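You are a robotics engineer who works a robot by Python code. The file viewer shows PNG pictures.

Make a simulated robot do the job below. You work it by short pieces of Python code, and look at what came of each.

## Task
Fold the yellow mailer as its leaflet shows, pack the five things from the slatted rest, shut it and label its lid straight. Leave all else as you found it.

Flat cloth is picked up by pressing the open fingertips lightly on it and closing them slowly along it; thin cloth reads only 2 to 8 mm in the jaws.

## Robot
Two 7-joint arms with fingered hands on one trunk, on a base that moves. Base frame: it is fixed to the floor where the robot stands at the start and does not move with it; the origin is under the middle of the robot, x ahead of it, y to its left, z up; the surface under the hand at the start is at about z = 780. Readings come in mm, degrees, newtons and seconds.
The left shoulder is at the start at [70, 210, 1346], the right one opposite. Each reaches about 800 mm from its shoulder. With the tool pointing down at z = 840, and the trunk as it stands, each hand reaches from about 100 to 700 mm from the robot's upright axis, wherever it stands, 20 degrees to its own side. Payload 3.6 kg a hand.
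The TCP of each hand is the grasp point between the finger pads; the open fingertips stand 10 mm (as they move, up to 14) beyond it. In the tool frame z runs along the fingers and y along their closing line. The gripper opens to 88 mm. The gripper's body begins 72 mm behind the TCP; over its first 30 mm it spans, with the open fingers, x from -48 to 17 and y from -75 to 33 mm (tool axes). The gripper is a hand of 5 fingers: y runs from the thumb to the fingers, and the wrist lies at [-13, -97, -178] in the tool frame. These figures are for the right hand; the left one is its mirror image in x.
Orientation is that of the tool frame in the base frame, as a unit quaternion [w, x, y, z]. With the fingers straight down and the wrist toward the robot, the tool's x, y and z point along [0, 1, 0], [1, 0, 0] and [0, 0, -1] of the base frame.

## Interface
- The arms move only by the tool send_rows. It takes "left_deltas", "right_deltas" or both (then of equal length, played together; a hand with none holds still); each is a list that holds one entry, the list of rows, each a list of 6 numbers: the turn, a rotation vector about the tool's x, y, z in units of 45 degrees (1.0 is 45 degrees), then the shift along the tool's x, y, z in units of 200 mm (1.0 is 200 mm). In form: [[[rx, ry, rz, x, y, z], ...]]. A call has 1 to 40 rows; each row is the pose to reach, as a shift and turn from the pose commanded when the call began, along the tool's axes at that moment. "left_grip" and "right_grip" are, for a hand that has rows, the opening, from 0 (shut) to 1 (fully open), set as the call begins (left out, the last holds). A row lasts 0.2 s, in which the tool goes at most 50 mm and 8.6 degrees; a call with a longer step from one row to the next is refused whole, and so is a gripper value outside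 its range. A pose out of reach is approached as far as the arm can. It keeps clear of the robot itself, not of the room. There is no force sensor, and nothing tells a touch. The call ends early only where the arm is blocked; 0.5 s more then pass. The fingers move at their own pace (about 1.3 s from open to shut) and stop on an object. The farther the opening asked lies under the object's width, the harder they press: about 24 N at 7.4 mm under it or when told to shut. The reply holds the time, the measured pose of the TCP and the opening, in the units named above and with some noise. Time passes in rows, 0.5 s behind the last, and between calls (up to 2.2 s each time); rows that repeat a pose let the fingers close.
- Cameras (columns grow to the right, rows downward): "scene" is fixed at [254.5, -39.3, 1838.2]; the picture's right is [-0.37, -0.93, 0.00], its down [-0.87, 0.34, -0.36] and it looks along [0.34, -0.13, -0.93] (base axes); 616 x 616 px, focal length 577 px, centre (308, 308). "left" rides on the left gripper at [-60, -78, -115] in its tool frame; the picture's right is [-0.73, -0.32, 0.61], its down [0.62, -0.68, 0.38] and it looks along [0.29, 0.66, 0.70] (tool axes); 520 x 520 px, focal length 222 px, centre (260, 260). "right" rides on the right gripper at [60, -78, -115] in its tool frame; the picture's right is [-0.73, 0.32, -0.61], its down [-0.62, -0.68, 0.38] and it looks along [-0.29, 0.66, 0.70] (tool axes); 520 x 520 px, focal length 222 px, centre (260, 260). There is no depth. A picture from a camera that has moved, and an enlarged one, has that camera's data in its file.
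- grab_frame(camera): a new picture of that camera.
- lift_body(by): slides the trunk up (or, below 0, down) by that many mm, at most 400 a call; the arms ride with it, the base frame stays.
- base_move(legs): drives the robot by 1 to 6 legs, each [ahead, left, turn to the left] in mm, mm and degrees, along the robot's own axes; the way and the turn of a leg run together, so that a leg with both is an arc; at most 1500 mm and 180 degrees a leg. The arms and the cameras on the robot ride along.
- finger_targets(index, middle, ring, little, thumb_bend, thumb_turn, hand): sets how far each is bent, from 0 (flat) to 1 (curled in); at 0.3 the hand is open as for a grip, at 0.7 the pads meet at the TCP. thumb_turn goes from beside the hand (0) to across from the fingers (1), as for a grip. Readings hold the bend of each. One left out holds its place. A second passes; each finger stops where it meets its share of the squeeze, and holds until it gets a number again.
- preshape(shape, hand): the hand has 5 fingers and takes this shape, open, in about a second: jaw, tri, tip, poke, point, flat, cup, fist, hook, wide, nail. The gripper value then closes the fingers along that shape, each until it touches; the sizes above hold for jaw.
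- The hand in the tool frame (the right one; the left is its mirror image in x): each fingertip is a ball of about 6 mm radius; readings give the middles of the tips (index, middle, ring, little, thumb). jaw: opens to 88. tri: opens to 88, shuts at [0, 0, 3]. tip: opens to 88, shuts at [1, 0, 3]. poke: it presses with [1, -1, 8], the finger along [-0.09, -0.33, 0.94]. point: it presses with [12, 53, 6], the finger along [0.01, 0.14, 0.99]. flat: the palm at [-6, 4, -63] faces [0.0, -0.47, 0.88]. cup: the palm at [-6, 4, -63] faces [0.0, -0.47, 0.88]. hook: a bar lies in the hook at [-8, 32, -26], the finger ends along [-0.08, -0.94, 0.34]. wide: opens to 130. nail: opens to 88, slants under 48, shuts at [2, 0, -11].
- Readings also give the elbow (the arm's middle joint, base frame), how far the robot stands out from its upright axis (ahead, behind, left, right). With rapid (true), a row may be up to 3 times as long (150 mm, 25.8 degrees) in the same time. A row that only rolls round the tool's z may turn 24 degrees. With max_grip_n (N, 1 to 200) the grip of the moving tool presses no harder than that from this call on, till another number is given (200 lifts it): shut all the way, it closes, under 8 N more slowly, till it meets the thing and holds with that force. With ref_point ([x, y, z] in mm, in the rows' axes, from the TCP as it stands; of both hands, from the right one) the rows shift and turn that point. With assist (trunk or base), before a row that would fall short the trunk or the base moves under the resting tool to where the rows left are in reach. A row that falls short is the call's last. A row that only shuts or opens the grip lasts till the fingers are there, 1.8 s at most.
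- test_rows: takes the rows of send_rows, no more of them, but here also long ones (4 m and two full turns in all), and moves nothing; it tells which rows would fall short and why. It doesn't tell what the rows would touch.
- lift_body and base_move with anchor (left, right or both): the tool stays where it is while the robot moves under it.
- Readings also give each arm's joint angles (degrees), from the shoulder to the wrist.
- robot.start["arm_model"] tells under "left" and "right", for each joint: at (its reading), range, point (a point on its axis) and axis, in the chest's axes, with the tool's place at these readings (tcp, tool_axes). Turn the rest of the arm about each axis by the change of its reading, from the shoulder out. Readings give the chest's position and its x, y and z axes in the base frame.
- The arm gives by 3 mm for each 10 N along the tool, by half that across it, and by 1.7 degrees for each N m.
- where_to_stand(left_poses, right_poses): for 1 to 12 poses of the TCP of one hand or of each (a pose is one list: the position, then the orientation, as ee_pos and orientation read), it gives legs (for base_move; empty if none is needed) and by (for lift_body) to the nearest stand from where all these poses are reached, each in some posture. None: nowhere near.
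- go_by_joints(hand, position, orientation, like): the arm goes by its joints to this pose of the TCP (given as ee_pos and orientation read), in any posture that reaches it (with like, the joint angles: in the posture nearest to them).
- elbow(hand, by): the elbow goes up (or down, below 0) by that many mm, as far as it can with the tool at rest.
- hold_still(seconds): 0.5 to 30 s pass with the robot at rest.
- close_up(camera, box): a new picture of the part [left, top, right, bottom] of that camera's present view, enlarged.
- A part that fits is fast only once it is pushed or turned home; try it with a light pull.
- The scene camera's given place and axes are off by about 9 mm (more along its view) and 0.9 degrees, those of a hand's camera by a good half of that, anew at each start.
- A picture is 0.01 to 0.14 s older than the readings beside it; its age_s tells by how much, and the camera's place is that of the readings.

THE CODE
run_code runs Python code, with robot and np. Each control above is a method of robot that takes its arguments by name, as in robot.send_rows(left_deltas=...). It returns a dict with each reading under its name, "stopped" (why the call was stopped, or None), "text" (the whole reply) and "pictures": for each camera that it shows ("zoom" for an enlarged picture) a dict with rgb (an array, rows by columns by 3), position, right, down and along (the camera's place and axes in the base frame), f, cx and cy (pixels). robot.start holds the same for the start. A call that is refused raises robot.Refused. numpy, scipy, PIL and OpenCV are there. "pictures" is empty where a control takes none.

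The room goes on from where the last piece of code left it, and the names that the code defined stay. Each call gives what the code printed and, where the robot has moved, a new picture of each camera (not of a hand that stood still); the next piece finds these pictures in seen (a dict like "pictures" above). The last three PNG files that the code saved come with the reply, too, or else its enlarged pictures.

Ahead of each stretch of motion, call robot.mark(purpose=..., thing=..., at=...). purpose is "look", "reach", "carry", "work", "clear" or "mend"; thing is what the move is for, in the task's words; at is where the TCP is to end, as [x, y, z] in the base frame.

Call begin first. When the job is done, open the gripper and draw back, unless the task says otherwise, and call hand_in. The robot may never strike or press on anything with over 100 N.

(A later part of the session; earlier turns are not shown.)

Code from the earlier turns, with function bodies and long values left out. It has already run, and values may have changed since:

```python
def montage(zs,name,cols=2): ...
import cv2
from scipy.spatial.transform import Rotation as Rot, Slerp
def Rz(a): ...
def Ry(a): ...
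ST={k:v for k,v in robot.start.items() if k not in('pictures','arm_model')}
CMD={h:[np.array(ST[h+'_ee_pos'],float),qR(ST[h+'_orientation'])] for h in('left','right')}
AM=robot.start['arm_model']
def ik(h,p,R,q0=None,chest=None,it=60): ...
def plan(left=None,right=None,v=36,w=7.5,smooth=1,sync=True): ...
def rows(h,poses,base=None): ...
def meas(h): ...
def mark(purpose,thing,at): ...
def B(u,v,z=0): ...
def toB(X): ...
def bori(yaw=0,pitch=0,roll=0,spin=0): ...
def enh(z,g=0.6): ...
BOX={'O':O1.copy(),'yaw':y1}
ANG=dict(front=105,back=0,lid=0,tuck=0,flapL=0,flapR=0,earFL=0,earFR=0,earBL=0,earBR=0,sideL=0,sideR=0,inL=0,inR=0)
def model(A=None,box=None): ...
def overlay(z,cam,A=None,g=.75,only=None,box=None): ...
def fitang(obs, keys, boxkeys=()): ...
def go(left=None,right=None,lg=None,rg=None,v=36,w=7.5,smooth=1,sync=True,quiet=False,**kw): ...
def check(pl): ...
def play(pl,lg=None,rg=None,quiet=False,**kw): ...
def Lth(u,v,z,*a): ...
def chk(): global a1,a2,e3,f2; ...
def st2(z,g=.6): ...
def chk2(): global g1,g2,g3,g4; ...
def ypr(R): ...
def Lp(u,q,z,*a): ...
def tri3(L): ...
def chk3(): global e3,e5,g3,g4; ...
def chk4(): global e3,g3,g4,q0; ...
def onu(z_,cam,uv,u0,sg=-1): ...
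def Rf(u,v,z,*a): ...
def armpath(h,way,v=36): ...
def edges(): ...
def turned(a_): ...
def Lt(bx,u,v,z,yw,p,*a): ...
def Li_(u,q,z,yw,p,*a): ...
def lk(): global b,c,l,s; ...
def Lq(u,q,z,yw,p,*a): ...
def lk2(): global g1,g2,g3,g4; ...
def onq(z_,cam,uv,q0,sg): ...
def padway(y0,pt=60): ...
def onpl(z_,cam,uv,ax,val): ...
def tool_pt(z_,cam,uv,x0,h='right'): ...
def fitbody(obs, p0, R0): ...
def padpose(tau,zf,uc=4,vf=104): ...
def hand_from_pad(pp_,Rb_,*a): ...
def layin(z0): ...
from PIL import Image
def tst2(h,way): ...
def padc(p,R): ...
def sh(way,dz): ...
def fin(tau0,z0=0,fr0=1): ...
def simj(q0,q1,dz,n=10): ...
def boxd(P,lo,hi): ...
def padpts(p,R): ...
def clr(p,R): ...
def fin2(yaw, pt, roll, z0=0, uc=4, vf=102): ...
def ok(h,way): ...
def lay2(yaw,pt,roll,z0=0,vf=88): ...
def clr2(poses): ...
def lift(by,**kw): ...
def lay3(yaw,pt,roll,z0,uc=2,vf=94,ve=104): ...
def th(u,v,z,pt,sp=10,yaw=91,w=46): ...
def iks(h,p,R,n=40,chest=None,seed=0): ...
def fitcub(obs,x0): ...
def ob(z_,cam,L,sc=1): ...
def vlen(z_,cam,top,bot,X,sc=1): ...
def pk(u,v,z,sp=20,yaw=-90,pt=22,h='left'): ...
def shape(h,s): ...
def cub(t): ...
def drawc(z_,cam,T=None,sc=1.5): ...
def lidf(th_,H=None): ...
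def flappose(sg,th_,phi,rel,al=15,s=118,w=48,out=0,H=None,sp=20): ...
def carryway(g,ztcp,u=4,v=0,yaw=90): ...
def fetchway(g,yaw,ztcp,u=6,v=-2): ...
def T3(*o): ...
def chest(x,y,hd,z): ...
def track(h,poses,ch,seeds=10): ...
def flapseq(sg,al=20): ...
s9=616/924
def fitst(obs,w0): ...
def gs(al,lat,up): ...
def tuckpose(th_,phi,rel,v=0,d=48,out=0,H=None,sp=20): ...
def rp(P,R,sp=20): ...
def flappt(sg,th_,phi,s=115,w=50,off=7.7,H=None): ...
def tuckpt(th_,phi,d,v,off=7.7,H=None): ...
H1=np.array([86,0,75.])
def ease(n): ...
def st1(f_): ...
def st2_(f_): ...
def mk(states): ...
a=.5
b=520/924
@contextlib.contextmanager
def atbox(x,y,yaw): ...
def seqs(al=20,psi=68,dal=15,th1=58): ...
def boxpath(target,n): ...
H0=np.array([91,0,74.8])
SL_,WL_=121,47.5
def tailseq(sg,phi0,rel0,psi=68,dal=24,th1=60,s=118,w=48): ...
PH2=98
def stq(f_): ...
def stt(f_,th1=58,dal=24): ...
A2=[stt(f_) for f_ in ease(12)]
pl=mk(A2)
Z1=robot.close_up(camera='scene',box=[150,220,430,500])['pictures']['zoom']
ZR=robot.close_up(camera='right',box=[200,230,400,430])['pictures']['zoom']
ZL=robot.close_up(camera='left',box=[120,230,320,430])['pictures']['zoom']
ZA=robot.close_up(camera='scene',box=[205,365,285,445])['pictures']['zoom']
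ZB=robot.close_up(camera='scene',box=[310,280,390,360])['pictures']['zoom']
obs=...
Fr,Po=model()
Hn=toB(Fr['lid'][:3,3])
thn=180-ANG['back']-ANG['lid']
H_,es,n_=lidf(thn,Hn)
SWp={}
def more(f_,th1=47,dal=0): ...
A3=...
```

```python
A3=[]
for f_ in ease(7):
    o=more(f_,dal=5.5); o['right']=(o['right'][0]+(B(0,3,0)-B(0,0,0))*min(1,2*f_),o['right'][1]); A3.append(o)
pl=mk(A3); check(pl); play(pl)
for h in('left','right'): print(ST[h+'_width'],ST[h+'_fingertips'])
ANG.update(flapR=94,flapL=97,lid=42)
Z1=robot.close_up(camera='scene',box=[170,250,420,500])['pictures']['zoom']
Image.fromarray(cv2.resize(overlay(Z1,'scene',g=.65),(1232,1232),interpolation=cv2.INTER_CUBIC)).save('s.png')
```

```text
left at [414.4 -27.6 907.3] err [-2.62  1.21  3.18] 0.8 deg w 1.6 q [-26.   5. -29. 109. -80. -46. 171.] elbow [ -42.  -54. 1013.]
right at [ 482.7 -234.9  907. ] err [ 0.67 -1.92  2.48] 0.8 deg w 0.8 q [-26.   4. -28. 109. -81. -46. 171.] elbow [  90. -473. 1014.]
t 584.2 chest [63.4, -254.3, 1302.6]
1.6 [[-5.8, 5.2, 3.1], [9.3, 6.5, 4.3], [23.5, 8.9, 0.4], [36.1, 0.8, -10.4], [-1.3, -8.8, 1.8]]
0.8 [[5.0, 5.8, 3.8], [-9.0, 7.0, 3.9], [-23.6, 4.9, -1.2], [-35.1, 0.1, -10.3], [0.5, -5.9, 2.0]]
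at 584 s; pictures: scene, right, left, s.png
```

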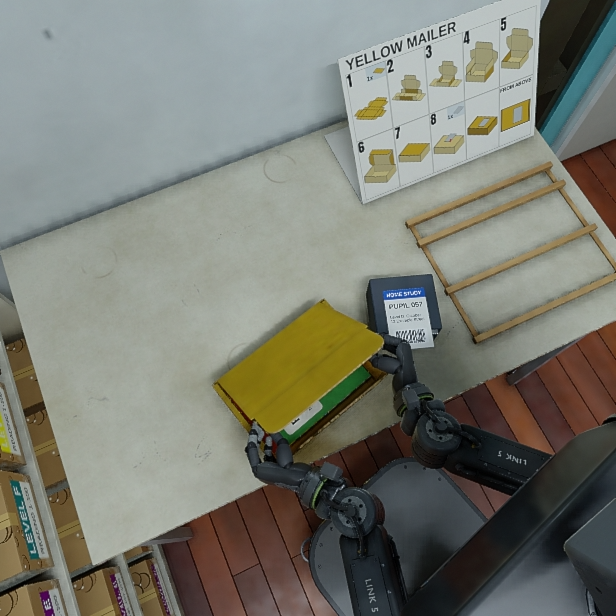

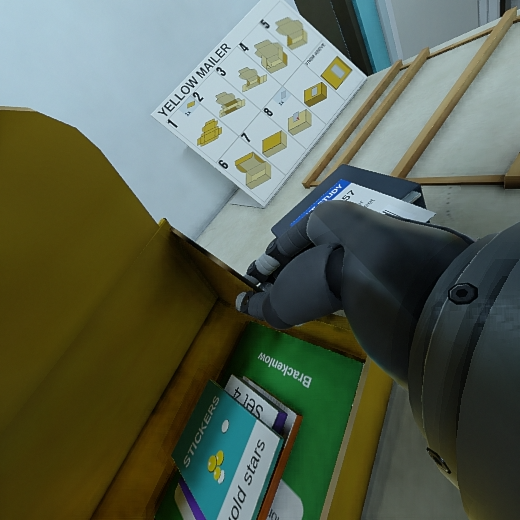

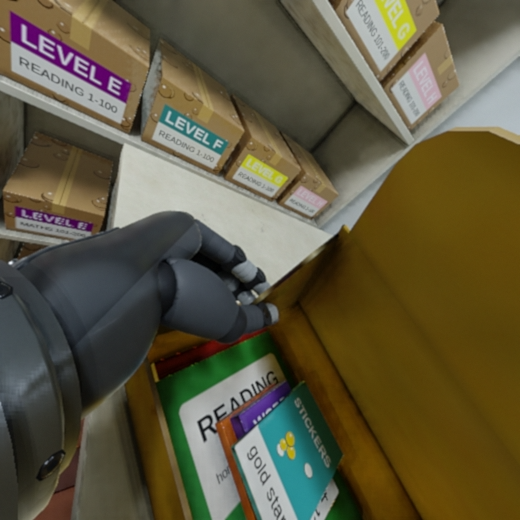

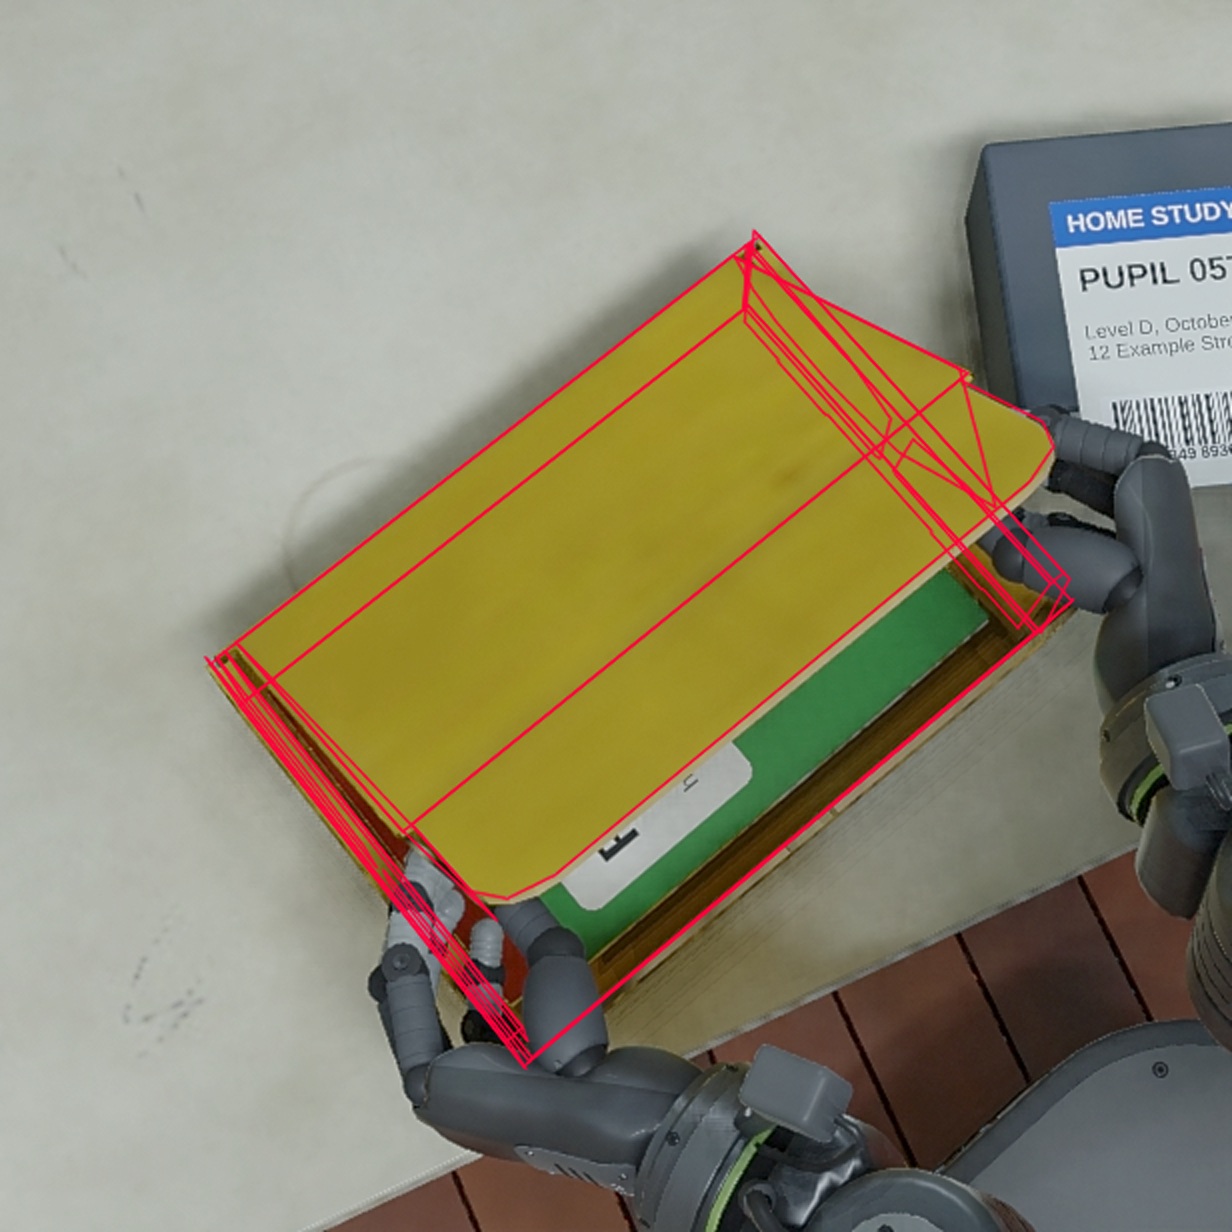

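```python
obs=[(Z1,'scene',(400*a,835*a),'lid',(165,113.5)),(Z1,'scene',(972*a,378*a),'lid',(165,-113.5)),(Z1,'scene',(217*a,664*a),'back',(75,122)),(Z1,'scene',(755*a,243*a),'back',(75,-122)),(Z1,'scene',(1066*a,608*a),'front',(75.5,122)),
(Z1,'scene',(553*a,884*a),'tuck',(68,90)),(Z1,'scene',(1044*a,487*a),'tuck',(68,-90)),(seen['left'],'left',(343,227),'lid',(165,113.5)),(seen['right'],'right',(164,219),'lid',(165,-113.5))]
fitang(obs,['lid'],('x','y','yaw'))
Fr,Po=model(); Hn=toB(Fr['lid'][:3,3]); thn=180-ANG['back']-ANG['lid']; print(Hn,thn)
SPH=[((0,-8,2),7),((0,-19,-11),8.5),((2,-25,-25),11),((3,-30,-40),12),((3,-40,-68),18),((5,5,3),6.5),((6,14,-8),7),((8,25,-27),8),((10,22,-62),11),((-8,0,-80),28),((-12,-25,-98),34),((-13,-50,-118),38),((60,-78,-115),20),((35,-72,-125),10)]
def hs(h,p,R): return [(toB(p+R@(np.array(c_,float)*([-1,1,1] if h=='left' else 1))),r_) for c_,r_ in SPH]
def tuckclr(S,th_,phi,H):
    H,es,n=lidf(th_,H); f=np.radians(phi); et=es*np.cos(f)+n*np.sin(f); T=H+es*165.5; best=(999,None)
    for i,(c_,r_) in enumerate(S):
        d=np.clip((c_-T)@et,0,68); vm=np.interp(d,[48,62,68],[110,104,90]); x=np.linalg.norm(c_-(T+et*d+[0,np.clip(c_[1],-vm,vm),0]))-r_-1.2
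        if x<best[0]: best=(round(x),i)
    return best
S=hs('left',*meas('left')); print([(ph,tuckclr(S,thn,ph,Hn)) for ph in(0,30,50,70,80,90,100,110)])
print([(c_.round(0).tolist()) for c_,r_ in S]); print(ypr(CMD['left'][1]),ypr(CMD['right'][1]))
Image.new('RGB',(8,8)).save('s.png')
```

```text
{'lid': 42.0} {'O': array([ 478.23, -120.72,  782.4 ]), 'yaw': np.float64(17.078738539602085), 'tilt': 0, 'roll': 0} res [1.15 0.58 1.15 1.51 3.33 0.95 3.53 1.3  2.78]
[83.55 -0.   74.99] 46.868945196736604
[(0, (50, 12)), (30, (29, 12)), (50, (23, 4)), (70, (4, 4)), (80, (3, 4)), (90, (-6, 3)), (100, (-4, 3)), (110, (-8, 2))]
[[-34.0, 100.0, 126.0], [-49.0, 94.0, 131.0], [-63.0, 93.0, 137.0], [-78.0, 94.0, 143.0], [-107.0, 94.0, 151.0], [-28.0, 112.0, 128.0], [-35.0, 124.0, 130.0], [-48.0, 141.0, 135.0], [-80.0, 150.0, 146.0], [-109.0, 134.0, 137.0], [-134.0, 117.0, 142.0], [-160.0, 100.0, 150.0], [-144.0, 79.0, 224.0], [-159.0, 86.0, 201.0]]
[ 71.5 -10.5 -75.4] [-70.8 -10.5  75.4]
at 584 s; pictures: s.png
```

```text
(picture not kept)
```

```python
POKE=[((2.5,-.9,1.9),6),((4,4,-13),7),((6,17,-30),8),((-9,27,-29),8),((-9,8,-22),7.5),((-22,25,-33),8),((-22,6,-27),7.5),((-35,22,-40),8),((-35,4,-35),7),((6,-18,-24),9),((3,-32,-42),12),((3,-40,-68),18),((10,22,-62),11),((-35,18,-66),11),((-8,0,-80),28),((-12,-25,-98),34),((-13,-50,-118),38),((60,-78,-115),20)]
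def hp(p,R): return [(toB(p+R@np.array(c_,float)),r_) for c_,r_ in POKE]
def lidclr(S,th_,H):
    H,es,n=lidf(th_,H); return min((round(np.linalg.norm(c_-(H+es*np.clip((c_-H)@es,0,165.5)+[0,np.clip(c_[1],-114,114),0]))-r_-1.2),i) for i,(c_,r_) in enumerate(S))
def tko(el):  # finger orientation by the elevation of the tuck (deg, 47 flat ... -90 hanging)
    return bori(np.interp(el,[-90,-59,-15,47],[45,52,65,80]),np.interp(el,[-90,-59,-15,47],[50,42,32,28]),np.interp(el,[-90,-59,-15,47],[-14,-8,2,14]))
VT=-18
def tkp(th_,ph,d,off=7.4,sp=20): return rp(tuckpt(th_,ph,d,VT,off=off,H=Hn),tko(th_-ph),sp)
for th_,ph,d in[(thn,0,52),(thn,30,52),(thn,60,50),(thn,85,47),(thn,107,45),(32,107,44),(17,105,43)]:
    S=hp(*tkp(th_,ph,d)[:2]); print(th_,ph,tuckclr(S[1:],th_,ph,Hn),lidclr(S,th_,Hn),S[0][0].round(0))
dB=lambda *x: B(*x)-B(0,0,0)
pR,RR=CMD['right']; sl=Slerp([0,1],Rot.from_matrix([RR,tko(47)]))
outR=[(pR+dB(-3,-2,2),RR,2),(pR+dB(-40,-6,22),sl(.06).as_matrix(),14),(pR+dB(-48,-70,55),sl(.25).as_matrix(),30),(pR+dB(-25,-75,135),sl(.6).as_matrix(),40),(B(-40,-110,292),sl(.9).as_matrix(),40),tkp(thn,0,52,off=34,sp=34)]
foldR=[tkp(thn,ph,d) for ph,d in[(0,52),(20,52),(40,51),(60,50),(85,47),(107,45)]]+[tkp(32,107,44),tkp(17,105,43)]
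print(ok('right',outR)); print(ok('right',outR+foldR))
def lidpt(th_,s,v,off=7.4):
    H,es,n=lidf(th_,Hn); return H+es*s-n*off+[0,v,0]
def lp(P,R,sp=20): return (B(*P)-R@np.array([2.,4,3]),R,sp)
pL,RL=CMD['left']; Rl=bori(-80,22,-14); sl=Slerp([0,1],Rot.from_matrix([RL,Rl]))
outL=[(pL+dB(-3,2,2),RL,2),(pL+dB(-38,14,8),sl(.04).as_matrix(),14),(pL+dB(-48,75,40),sl(.25).as_matrix(),30),(pL+dB(-5,75,105),sl(.65).as_matrix(),40),lp(lidpt(thn,135,70,off=40),sl(.95).as_matrix()),lp(lidpt(thn,138,45),Rl),lp(lidpt(17,140,45),bori(-80,15,-5)),lp(lidpt(0,145,20),bori(-80,10,0))]
print(ok('left',outL))
Image.new('RGB',(8,8)).save('s.png')
```

```text
46.868945196736604 0 (6, 8) (45, 0) [-59. -18. 238.]
46.868945196736604 30 (8, 8) (43, 6) [-77. -18. 218.]
46.868945196736604 60 (13, 8) (27, 8) [-80. -18. 191.]
46.868945196736604 85 (13, 5) (16, 8) [-71. -18. 172.]
46.868945196736604 107 (7, 7) (10, 7) [-58. -18. 160.]
32 107 (4, 7) (4, 5) [-75. -18. 122.]
17 105 (-2, 4) (-2, 5) [-83. -18.  81.]
 row 7, 8, 9, 10, 11, 12, 13, 14, 15, 16, 17, 18, 19, 20, 21, 22, 23, 24, 25, 26 (row 7: joint 7 at its end (1 is at the shoulder); short by 12.0 mm and 5.0 degre
 row 7, 8, 9, 10, 11, 12, 13, 14, 15, 16, 17, 18, 19, 20, 21, 22, 23, 24, 25, 26, 27, 28, 29 (row 7: joint 7 at its end (1 is at the shoulder); short by 14.0 mm a
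row 6, 7, 8, 9, 10, 11, 12, 13, 14, 15, 16, 17, 18, 19, 20, 21, 22, 23, 24, 25, 26, 27, 28, 29, 30, 31, 32, 33 (row 6: joint 7 at its end (1 is at the shoulder);
at 584 s; pictures: scene, s.png
```

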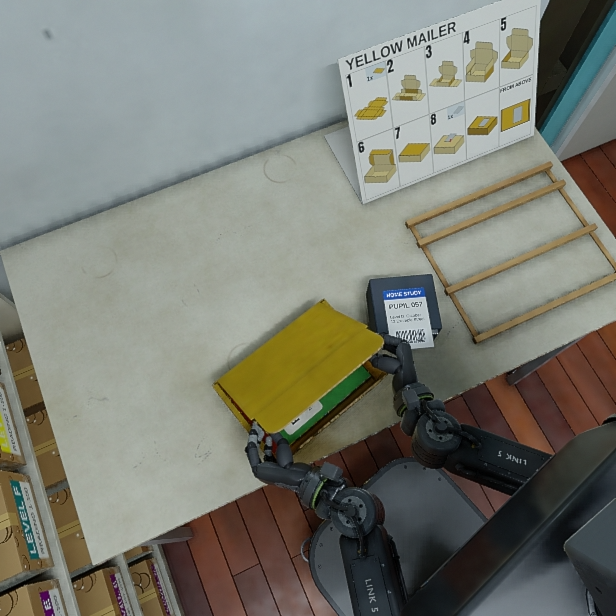

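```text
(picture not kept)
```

```python
def near(h,p,R,q0,n=10):
    best=None; rg_=np.array(AM[h]['range']); r_=np.random.default_rng(1)
    for i in range(n):
        q,e,a_,pts=ik(h,p,R,np.clip(np.array(q0)+r_.normal(0,25,7)*(i>0),rg_[:,0]+1,rg_[:,1]-1),it=50)
        if e<.5 and a_<.3 and q[5]*q0[5]>0:
            m_=np.minimum(q-rg_[:,0],rg_[:,1]-q).min()
            if best is None or m_>best[0]: best=(round(m_),q.round(0),pts[3].round(0))
    return best
for yw,pt,rl in[(80,28,14),(80,45,20),(60,45,15),(40,45,10),(20,45,0),(100,50,25),(70,60,25)]:
    p,R,_=rp(tuckpt(thn,0,54,-40,off=7.4,H=Hn),bori(yw,pt,rl)); S=hp(p,R)
    print((yw,pt,rl),tuckclr(S[1:],thn,0,Hn),near('right',p,R,[10,50,-70,125,-40,-40,60]),near('right',p,R,[10,50,-70,125,-100,40,120]))
for yw,pt,rl in[(45,50,-14),(40,62,-14),(60,55,-28),(25,60,-5)]:
    p,R,_=rp(tuckpt(17,105,43,-18,off=7.4,H=Hn),bori(yw,pt,rl)); S=hp(p,R)
    print((yw,pt,rl),tuckclr(S[1:],17,105,Hn),lidclr(S,17,Hn),near('right',p,R,[-10,30,-50,115,-40,-40,60]))
Image.new('RGB',(8,8)).save('s.png')
```

```text
(80, 28, 14) (6, 8) (30, array([ 46.,  54., -70., 114., 118., -38., -53.]), array([ 410., -605., 1169.])) (30, array([  72.,   55., -103.,  114.,  -34.,   26.,  107.]), array([ 445., -597., 1237.]))
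(80, 45, 20) (1, 8) (28, array([ 25.,  45., -48., 103., 132., -53., -74.]), array([ 365., -590., 1101.])) (36, array([ 41.,  51., -70., 103., -29.,  45.,  92.]), array([ 400., -600., 1149.]))
(60, 45, 15) (-10, 9) None (24, array([ 12.,  53., -45., 120., -57.,  21., 110.]), array([ 323., -635., 1110.]))
(40, 45, 10) (-3, 8) (11, array([  9.,  56., -56., 133., -38., -18.,  84.]), array([ 312., -647., 1116.])) (11, array([ -22.,   13.,  -10.,  133., -119.,   39.,  138.]), array([ 130., -523., 1014.]))
(20, 45, 0) (4, 0) (7, array([  2.,  41., -61., 137., -52., -55.,  71.]), array([ 271., -597., 1054.])) (6, array([ -40.,  -17.,  -14.,  137., -150.,   28.,  127.]), array([   6., -391., 1061.]))
(100, 50, 25) (9, 8) (1, array([ 42.,  35., -63.,  80., 145., -80., -84.]), array([ 420., -523., 1115.])) (8, array([ 61.,  38., -93.,  80., -13.,  73.,  81.]), array([ 459., -523., 1177.]))
(70, 60, 25) (-11, 9) None (31, array([ 30.,  49., -64.,  99., -12.,  50.,  71.]), array([ 373., -602., 1119.]))
(45, 50, -14) (-1, 4) (-1, 5) (43, array([ -10.,   31.,  -53.,  101., -116.,  -28.,  122.]), array([ 205., -575., 1030.]))
(40, 62, -14) (7, 4) (7, 5) (34, array([  -8.,   28.,  -59.,   90., -128.,  -47.,  135.]), array([ 209., -555., 1020.]))
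(60, 55, -28) (5, 4) (5, 5) (40, array([  -1.,   35.,  -66.,   95., -123.,  -41.,  127.]), array([ 249., -576., 1036.]))
(25, 60, -5) (7, 4) (8, 3) (34, array([ -12.,   23.,  -54.,   92., -123.,  -47.,  130.]), array([ 181., -543., 1015.]))
at 584 s; pictures: s.png
```

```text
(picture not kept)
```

```python
def tko(el):
    return bori(np.interp(el,[-90,-59,-15,47],[42,48,62,78]),np.interp(el,[-90,-59,-15,47],[60,46,32,28]),np.interp(el,[-90,-59,-15,47],[-16,-10,2,14]))
def SLP(R0_,R1_,t): return Slerp([0,1],Rot.from_matrix([R0_,R1_]))(t).as_matrix()
foldR=[tkp(thn,ph,d) for ph,d in[(0,52),(20,52),(40,51),(60,50),(85,47),(107,45)]]+[tkp(32,107,44),tkp(17,105,43)]
cand={}
for via in[(-40,10,35),(-20,20,25),(-10,35,25),(-45,-5,35),(0,15,15),(10,40,20)]:
    Rv=bori(*via)
    outR=[(pR+dB(-3,-2,2),RR,2),(pR+dB(-38,-6,22),SLP(RR,Rv,.08),14),(pR+dB(-40,-72,55),SLP(RR,Rv,.45),30),(pR+dB(-5,-85,110),Rv,40),(B(-35,-125,285),SLP(Rv,tko(47),.75),40),tkp(thn,0,52,off=34,sp=34)]
    o=ok('right',outR+foldR); cand[via]=outR; print(via,o[:140])
for via in[(40,10,-35),(20,20,-25),(10,35,-25),(45,-5,-35),(0,15,-15),(-10,40,-20)]:
    Rv=bori(*via)
    outL=[(pL+dB(-3,2,2),RL,2),(pL+dB(-38,14,8),SLP(RL,Rv,.06),14),(pL+dB(-40,78,40),SLP(RL,Rv,.45),30),(pL+dB(5,80,95),Rv,40),lp(lidpt(thn,135,70,off=36),SLP(Rv,Rl,.85)),lp(lidpt(thn,138,45),Rl),lp(lidpt(17,140,45),bori(-80,15,-5)),lp(lidpt(0,145,20),bori(-80,10,0))]
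    print('L',via,ok('left',outL)[:140])
Image.new('RGB',(8,8)).save('s.png')
```

```text
(-40, 10, 35)  row 7, 8, 9 (row 7: joint 4 at its end (1 is at the shoulder); short by 16.0 mm and 9.0 degrees; another posture of the arm reaches the las
(-20, 20, 25)  row 8 (row 8: joint 4 at its end (1 is at the shoulder); short by 7.0 mm and 3.0 degrees; another posture of the arm reaches the last pose;
(-10, 35, 25) OK
(-45, -5, 35)  row 6, 7, 8 (row 6: joint 4 at its end (1 is at the shoulder); short by 25.0 mm and 11.0 degrees; another posture of the arm reaches the la
(0, 15, 15) OK
(10, 40, 20) OK
L (40, 10, -35) OK
L (20, 20, -25) OK
L (10, 35, -25) OK
L (45, -5, -35) OK
L (0, 15, -15) OK
L (-10, 40, -20) OK
at 584 s; pictures: scene, s.png
```

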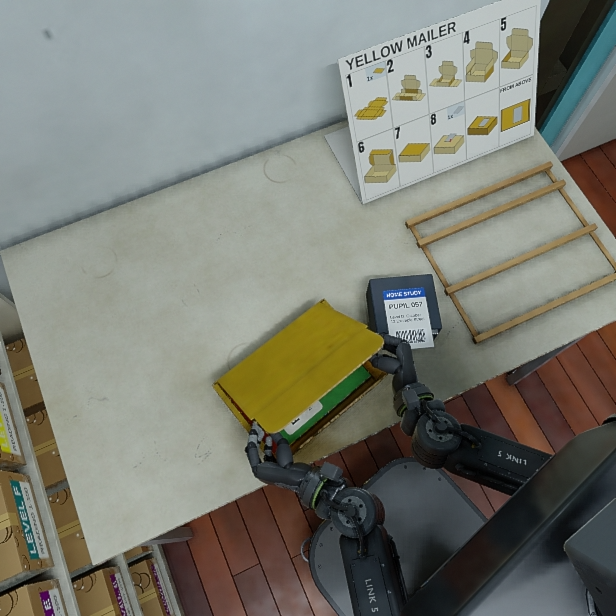

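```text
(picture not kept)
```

```python
outR=cand[(10,40,20)]
JAW=[((0,-18,2),7),((0,-26,-13),8.5),((3,-33,-42),12),((3,-40,-68),18),((5,18,3),6.5),((-9,18,3),6.5),((-23,18,0),6.5),((-36,18,-11),6.5),((8,30,-30),8),((-36,28,-40),8),((10,22,-62),11),((-36,18,-70),12),((-8,0,-80),28),((-12,-25,-98),34),((-13,-50,-118),38),((-13,-97,-178),45),((60,-78,-115),20)]
def hj(h,p,R): return [(toB(p+R@(np.array(c_,float)*([-1,1,1] if h=='left' else 1))),r_) for c_,r_ in JAW]
SLf=hj('left',*meas('left'))
for p,R in plan(right=outR,w=7.5)['right'][::2]:
    S=hj('right',p,R); W_=np.array([B(*c_) for c_,r_ in S]); rr=np.array([r_ for c_,r_ in S])
    print(toB(p).round(0),'tuck',tuckclr(S,thn,0,Hn),'left',round(min(np.linalg.norm(c_-d_)-r_-q_ for c_,r_ in S for d_,q_ in SLf)),'low',round((W_[:,2]-rr).min()))
Image.new('RGB',(8,8)).save('s.png')
```

```text
[ -30. -109.  123.] tuck (47, 16) left 68 low 864
[ -37. -111.  127.] tuck (53, 16) left 72 low 868
[ -60. -114.  140.] tuck (52, 4) left 84 low 883
[ -68. -134.  154.] tuck (51, 4) left 123 low 900
[ -69. -162.  168.] tuck (61, 0) left 161 low 920
[ -66. -182.  182.] tuck (70, 0) left 186 low 942
[ -56. -185.  198.] tuck (67, 0) left 199 low 963
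[ -46. -189.  213.] tuck (69, 0) left 215 low 977
[ -36. -193.  229.] tuck (75, 0) left 233 low 992
[ -35. -177.  245.] tuck (64, 4) left 249 low 1007
[ -35. -157.  260.] tuck (52, 0) left 229 low 1024
[ -35. -137.  276.] tuck (48, 0) left 211 low 1040
[-36. -98. 278.] tuck (32, 0) left 178 low 1043
[-37. -34. 262.] tuck (22, 0) left 124 low 1027
at 584 s; pictures: s.png
```

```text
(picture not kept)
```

```python
outR[-1]=tkp(thn,0,52,off=38,sp=34)
mark('reach','yellow mailer (lid tuck)',tkp(thn,0,52)[0])
go(left=[CMD['left']],right=outR,rg=.24,max_grip_n=16,w=8)
shape('right','poke')
Z1=robot.close_up(camera='scene',box=[170,250,420,500])['pictures']['zoom']
ZR=robot.close_up(camera='right',box=[0,150,370,520])['pictures']['zoom']
Image.fromarray(np.hstack([cv2.resize(overlay(Z1,'scene',g=.65),(924,924),interpolation=cv2.INTER_CUBIC),cv2.resize(overlay(ZR,'right'),(924,924),interpolation=cv2.INTER_CUBIC)])).save('s.png')
```

```text
left at [415.8 -28.  906.2] err [-1.22  0.81  2.08] 0.6 deg w 1.9 q [-26.   5. -29. 109. -80. -46. 170.] elbow [ -44.  -56. 1017.]
right at [ 451.8 -149.6 1043.5] err [ 0.86 -1.25  0.25] 0.1 deg w 22.4 q [ 40.  47. -57. 113. -74.  44. 140.] elbow [ 412. -579. 1137.]
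t 591.4 chest [64.8, -253.0, 1300.6]
right poke None 0.0 [[0.6, 10.4, 4.8], [-7.8, -3.3, -34.7], [-21.0, -6.0, -41.4], [-31.9, -7.3, -47.0], [27.6, 34.4, -25.1]]
at 593 s; pictures: scene, right, s.png
```

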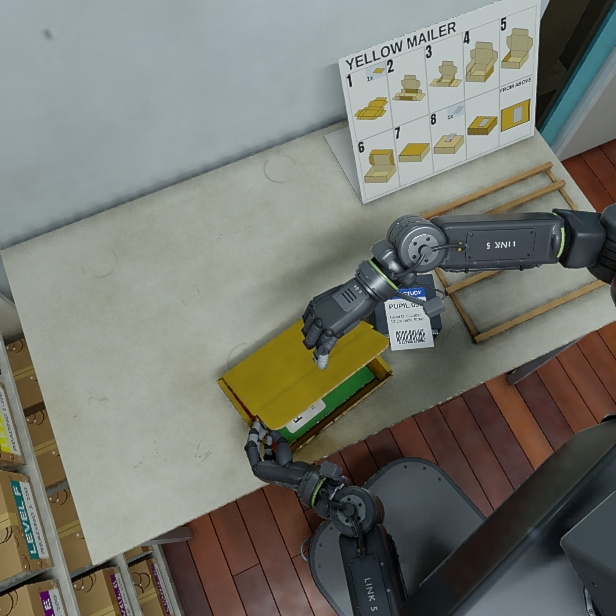

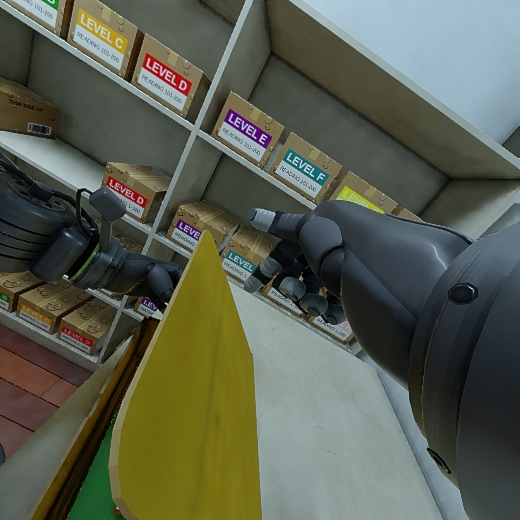

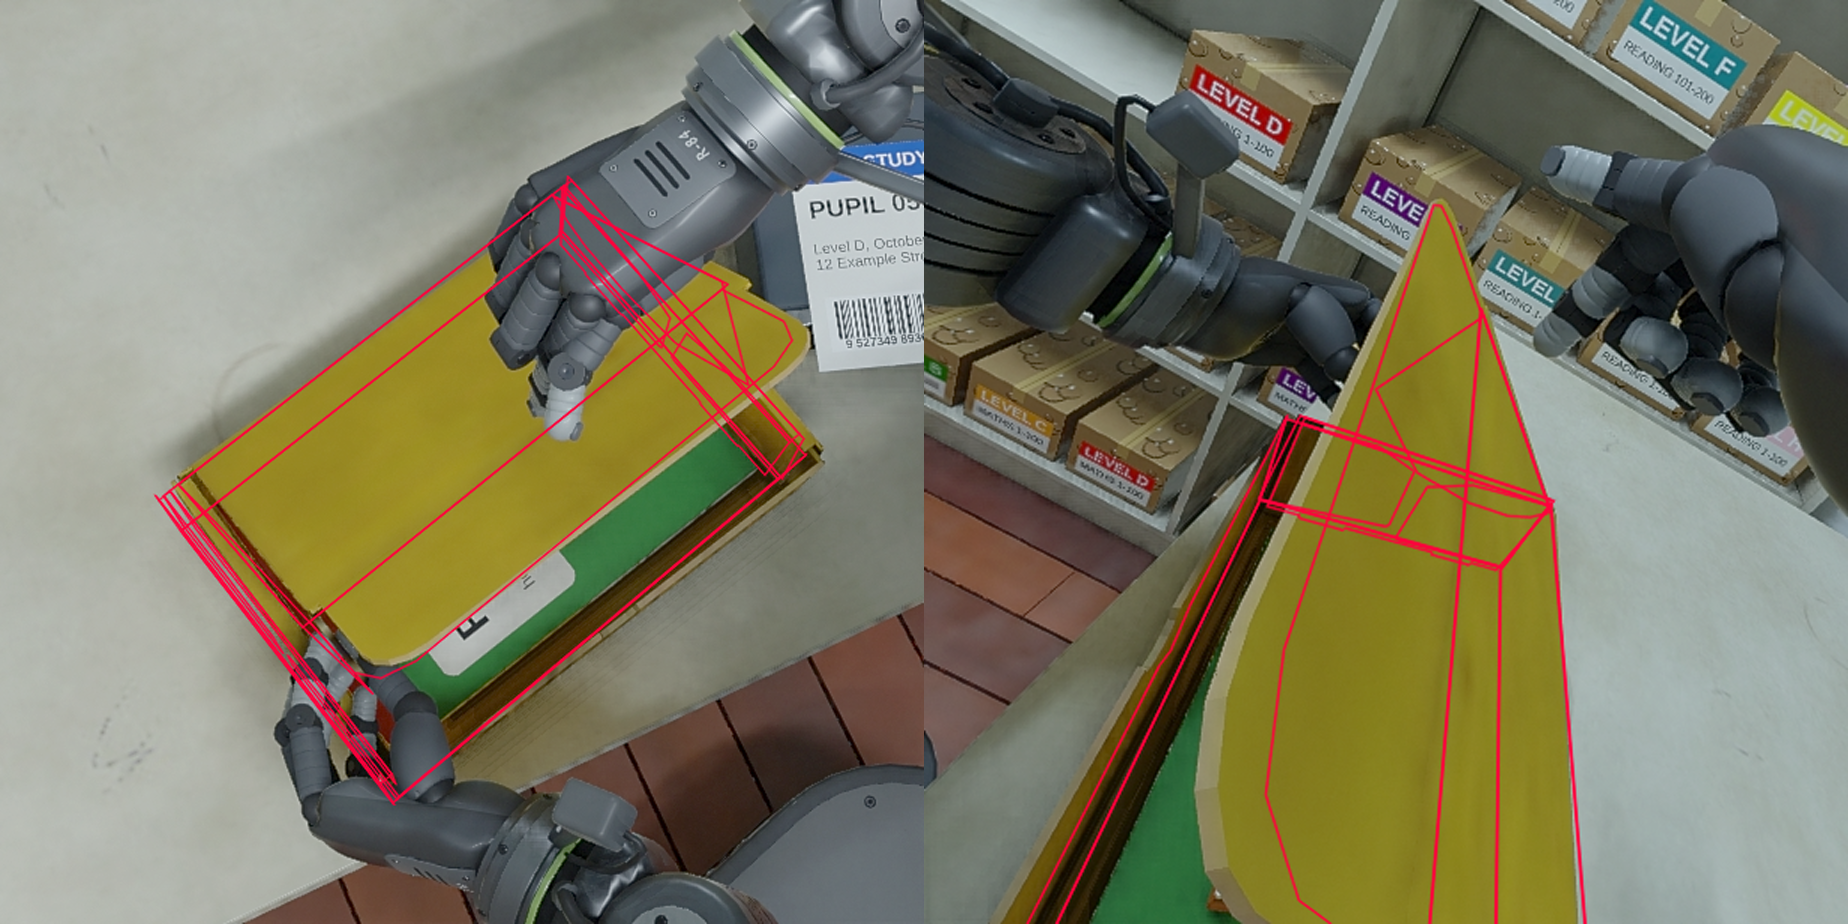

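```python
r=robot.test_rows(right_deltas=[[[0.,0,0,0,0,0]]]); k_=[k for k in r if k.startswith('right fingertips')][0]; p,R=CMD['right']; tipsR=(np.array(r[k_])-p)@R; print(tipsR.round(1))
ZA=robot.close_up(camera='scene',box=[205,365,285,445])['pictures']['zoom']
ZB=robot.close_up(camera='scene',box=[330,310,410,390])['pictures']['zoom']
ANG.update(flapL=88,flapR=88)
obs=[(Z1,'scene',(312*s9,613*s9),'lid',(165,113.5)),(Z1,'scene',(750*s9,283*s9),'lid',(165,-113.5)),(Z1,'scene',(179*s9,481*s9),'back',(75,122)),(Z1,'scene',(825*s9,459*s9),'front',(75.5,122)),
(Z1,'scene',(425*s9,655*s9),'tuck',(68,90)),(Z1,'scene',(802*s9,362*s9),'tuck',(68,-90)),(ZR,'right',((1210-924)*b,790*b),'tuck',(68,-90)),(ZR,'right',((1484-924)*b,312*b),'lid',(165,113.5)),(ZR,'right',((1288-924)*b,421*b),'front',(75.5,-122))]
fitang(obs,['lid'],('x','y','yaw'))
Fr,Po=model(); Hn=toB(Fr['lid'][:3,3]); thn=180-ANG['back']-ANG['lid']; print(Hn,thn)
montage([overlay(ZA,'scene',g=.6),overlay(ZB,'scene',g=.6),enh(ZA,.6),enh(ZB,.6)],'s.png')
```

```text
[[ -0.5  10.    5.7]
 [ -8.5  -2.6 -34.8]
 [-21.8  -6.8 -41.6]
 [-32.7  -7.7 -47.1]
 [ 27.7  34.  -25.6]]
{'lid': 42.0} {'O': array([ 478.71, -129.84,  782.4 ]), 'yaw': np.float64(15.592908764074776), 'tilt': 0, 'roll': 0} res [2.18 0.55 1.44 2.1  3.1  3.   8.63 2.76 2.31]
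[83.55  0.   74.99] 46.90800096741557
at 593 s; pictures: scene, s.png
```

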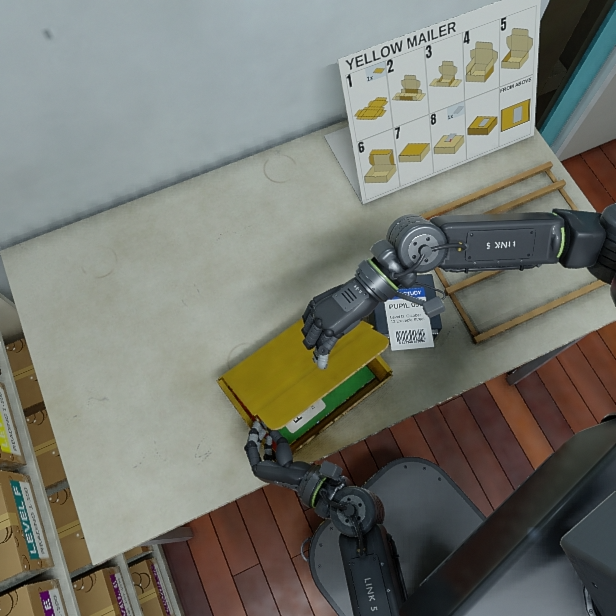

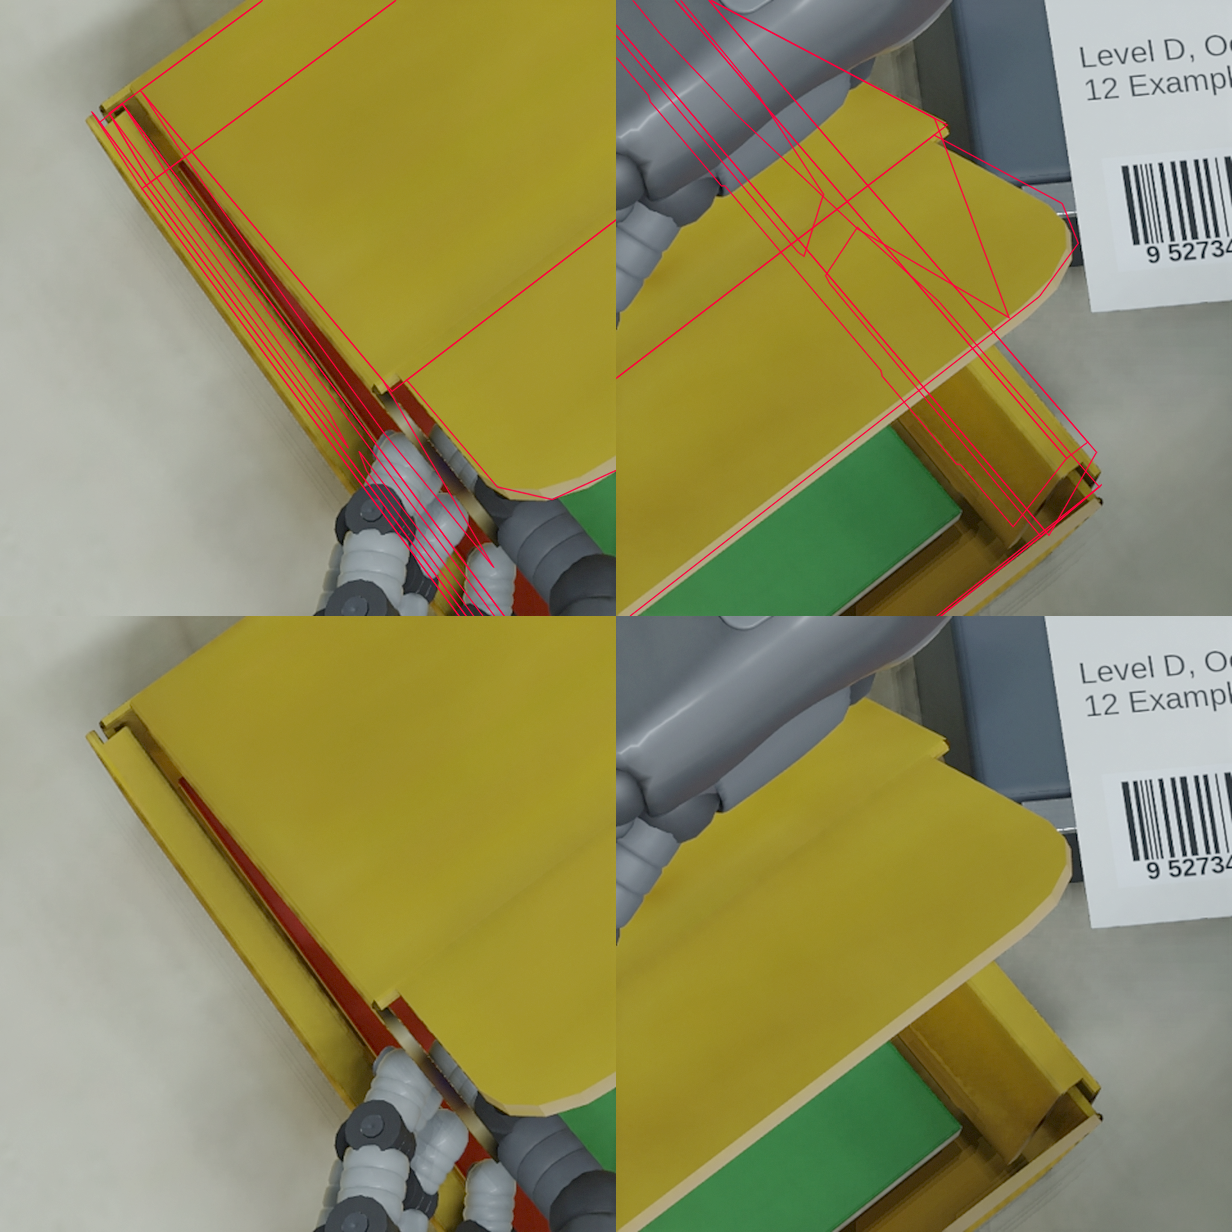

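```python
TIPR=np.array([-.3,9.5,5.3]); POKE[0]=(tuple(TIPR),6); POKE[1]=((3,12,-10),7); POKE[2]=((5,21,-28),8); POKE[9]=((27.7,34,-25.6),7.5); POKE[10]=((24,5,-42),12)
for th_,ph,d in[(thn,0,52),(thn,30,52),(thn,60,50),(thn,85,47),(thn,107,45),(32,107,44),(17,105,43)]:
    S=hp(*tkp(th_,ph,d)[:2]); print(round(th_),ph,tuckclr(S[1:],th_,ph,Hn),lidclr(S,th_,Hn),S[0][0].round(0))
S=[dict(right=tkp(thn,62*f_,52-2*f_)[:2]) for f_ in ease(10)]
mark('work','yellow mailer (lid tuck)',S[-1]['right'][0])
ap=plan(right=[tkp(thn,0,52,off=9,sp=12)])['right']
pl={'right':ap[:-1]+mk(S)['right']}; check(pl); play(pl)
print(ST['right_fingertips'])
ANG.update(tuck=62)
Z1=robot.close_up(camera='scene',box=[170,250,420,500])['pictures']['zoom']
ZR=robot.close_up(camera='right',box=[0,150,370,520])['pictures']['zoom']
Image.fromarray(np.hstack([cv2.resize(overlay(Z1,'scene',g=.65),(924,924),interpolation=cv2.INTER_CUBIC),cv2.resize(overlay(ZR,'right'),(924,924),interpolation=cv2.INTER_CUBIC)])).save('s.png')
```

```text
47 0 (9, 0) (45, 0) [-59. -18. 239.]
47 30 (12, 0) (44, 8) [-77. -18. 218.]
47 60 (14, 0) (31, 8) [-80. -18. 191.]
47 85 (14, 0) (26, 7) [-71. -18. 172.]
47 107 (14, 0) (20, 7) [-58. -18. 160.]
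32 107 (13, 0) (16, 7) [-75. -18. 122.]
17 105 (12, 0) (14, 7) [-83. -18.  81.]
right at [ 405.1 -181.1  973. ] err [ 0.46 -2.    1.53] 0.3 deg w 0.0 q [   1.   49.  -43.  130. -133.   24.  169.] elbow [ 285. -631. 1084.]
t 596.5 chest [67.0, -254.4, 1301.8]
[[2.3, -4.1, 1.0], [-7.5, -3.2, -37.7], [-20.8, -6.4, -46.0], [-31.9, -8.1, -52.3], [13.1, 7.6, -31.9]]
at 597 s; pictures: scene, right, s.png
```

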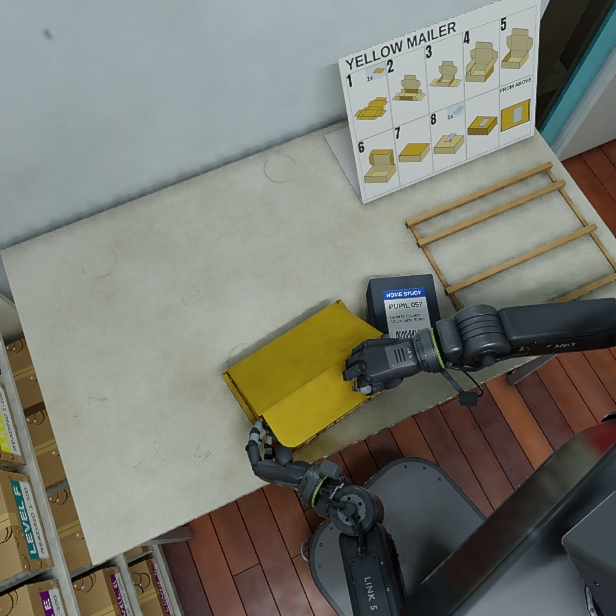

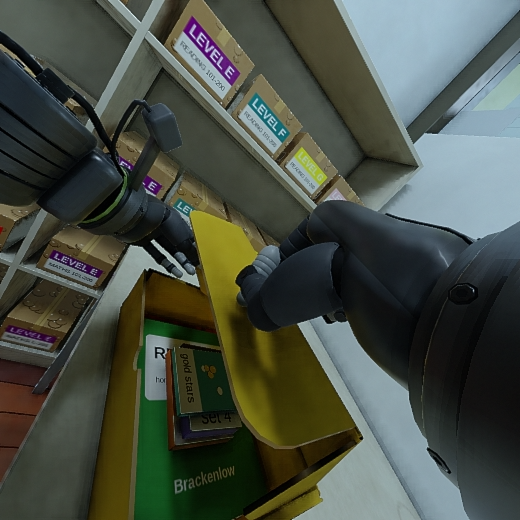

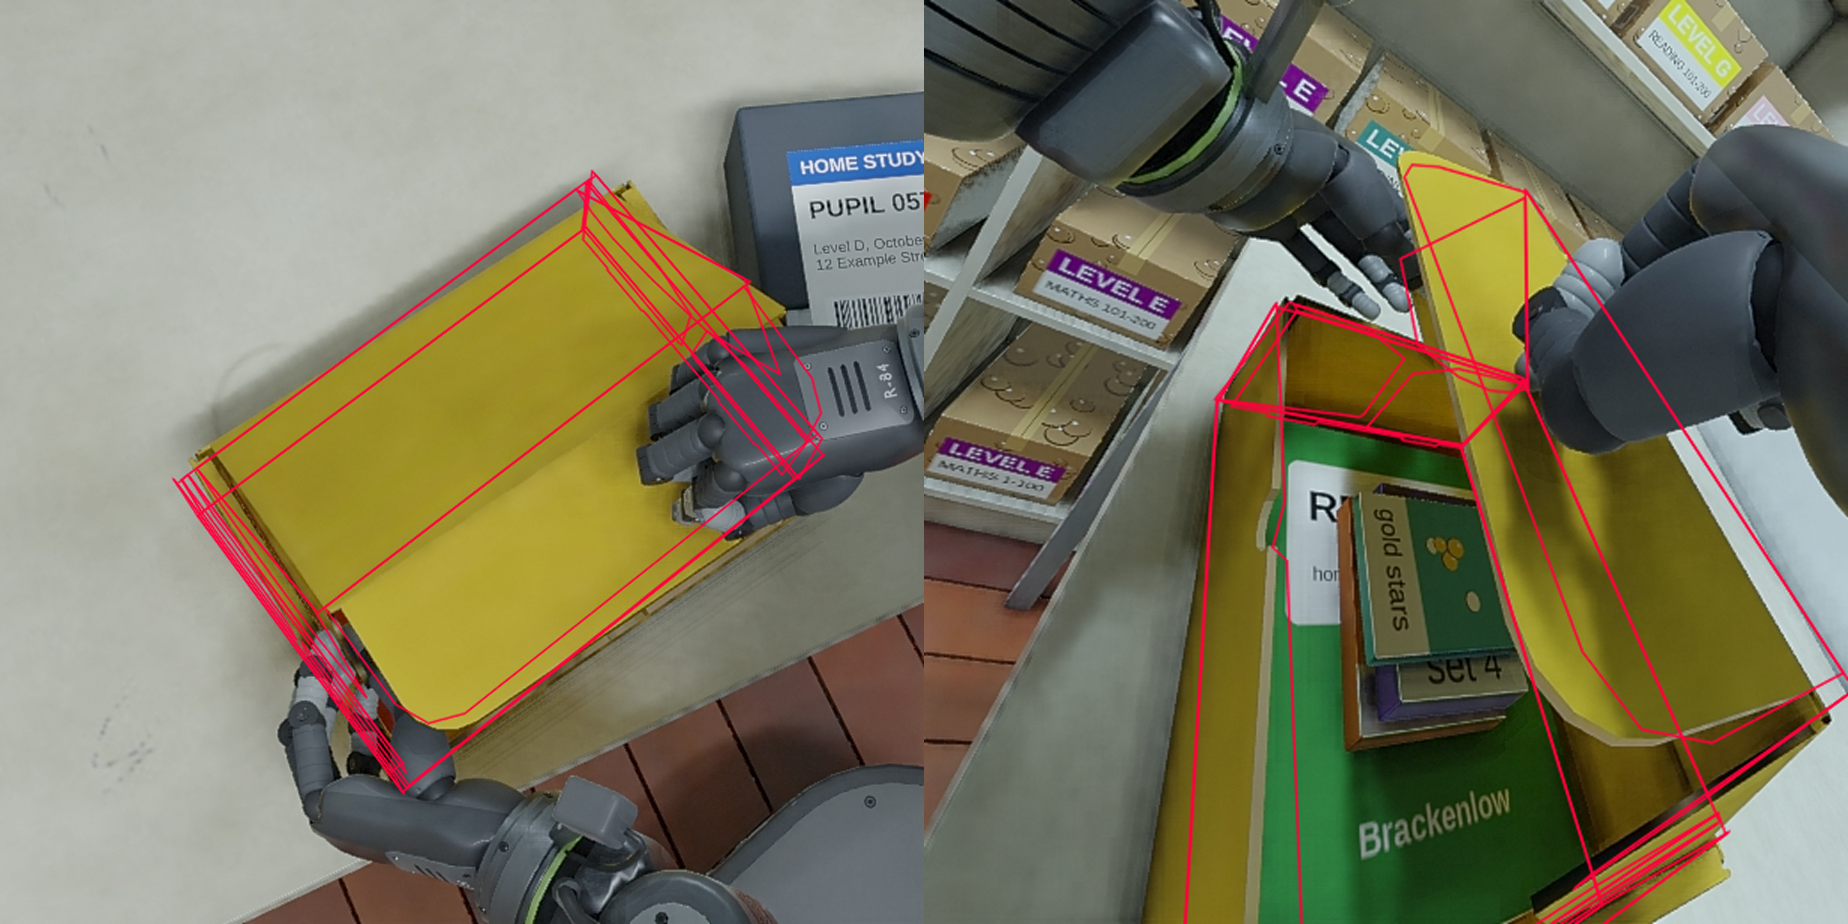

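```python
obs=[(Z1,'scene',(329*s9,614*s9),'lid',(165,113.5)),(Z1,'scene',(783*s9,311*s9),'lid',(165,-113.5)),(Z1,'scene',(196*s9,456*s9),'back',(75,122)),(Z1,'scene',(628*s9,185*s9),'back',(75,-122)),
(Z1,'scene',(476*s9,724*s9),'tuck',(68,90)),(ZR,'right',(645*b,718*b),'tuck',(68,-90)),(ZR,'right',(602*b,192*b),'lid',(165,113.5)),(ZR,'right',(904*b,720*b),'lid',(165,-113.5)),(ZR,'right',(359*b,303*b),'front',(75.5,-122))]
fitang(obs,['lid','tuck'],('x','y','yaw'))
Fr,Po=model(); Hn=toB(Fr['lid'][:3,3]); thn=180-ANG['back']-ANG['lid']; print(Hn,thn)
p,R=meas('right'); t_=toB(p+R@np.array(ST['right_fingertips'][0])); print('tip',t_, (np.linalg.inv(Fr['tuck'])@np.r_[B(*t_),1])[:3])
p,R=meas('left'); print('left',[toB(p+R@np.array(t)).round(0).tolist() for t in ST['left_fingertips']])
print('label',toB(np.array([466,-285,857.])),toB(np.array([505,-275,855.])),toB(np.array([608,-305,855.])))
ZB=robot.close_up(camera='right',box=[200,400,380,520])['pictures']['zoom']
Image.fromarray(np.hstack([overlay(Z1,'scene',g=.65),cv2.resize(overlay(ZR,'right'),(616,616)),cv2.resize(enh(ZB,.6),(616,616))])).save('s.png')
```

```text
{'lid': 43.6, 'tuck': 55.4} {'O': array([ 475.4 , -138.27,  782.4 ]), 'yaw': np.float64(12.217959510153182), 'tilt': 0, 'roll': 0} res [2.11 2.91 3.4  1.78 1.88 8.9  3.52 3.09 2.09]
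[83.55  0.   74.99] 45.32795749270725
tip [-81.15 -28.73 187.66] [ 48.76 -28.73  -3.9 ]
left [[-32.0, 120.0, 126.0], [-35.0, 121.0, 110.0], [-42.0, 122.0, 99.0], [-55.0, 118.0, 90.0], [-34.0, 111.0, 121.0]]
label [ -40.23 -141.42   74.6 ] [  -0.  -139.9   72.6] [  94.32 -191.01   72.6 ]
at 597 s; pictures: s.png
```

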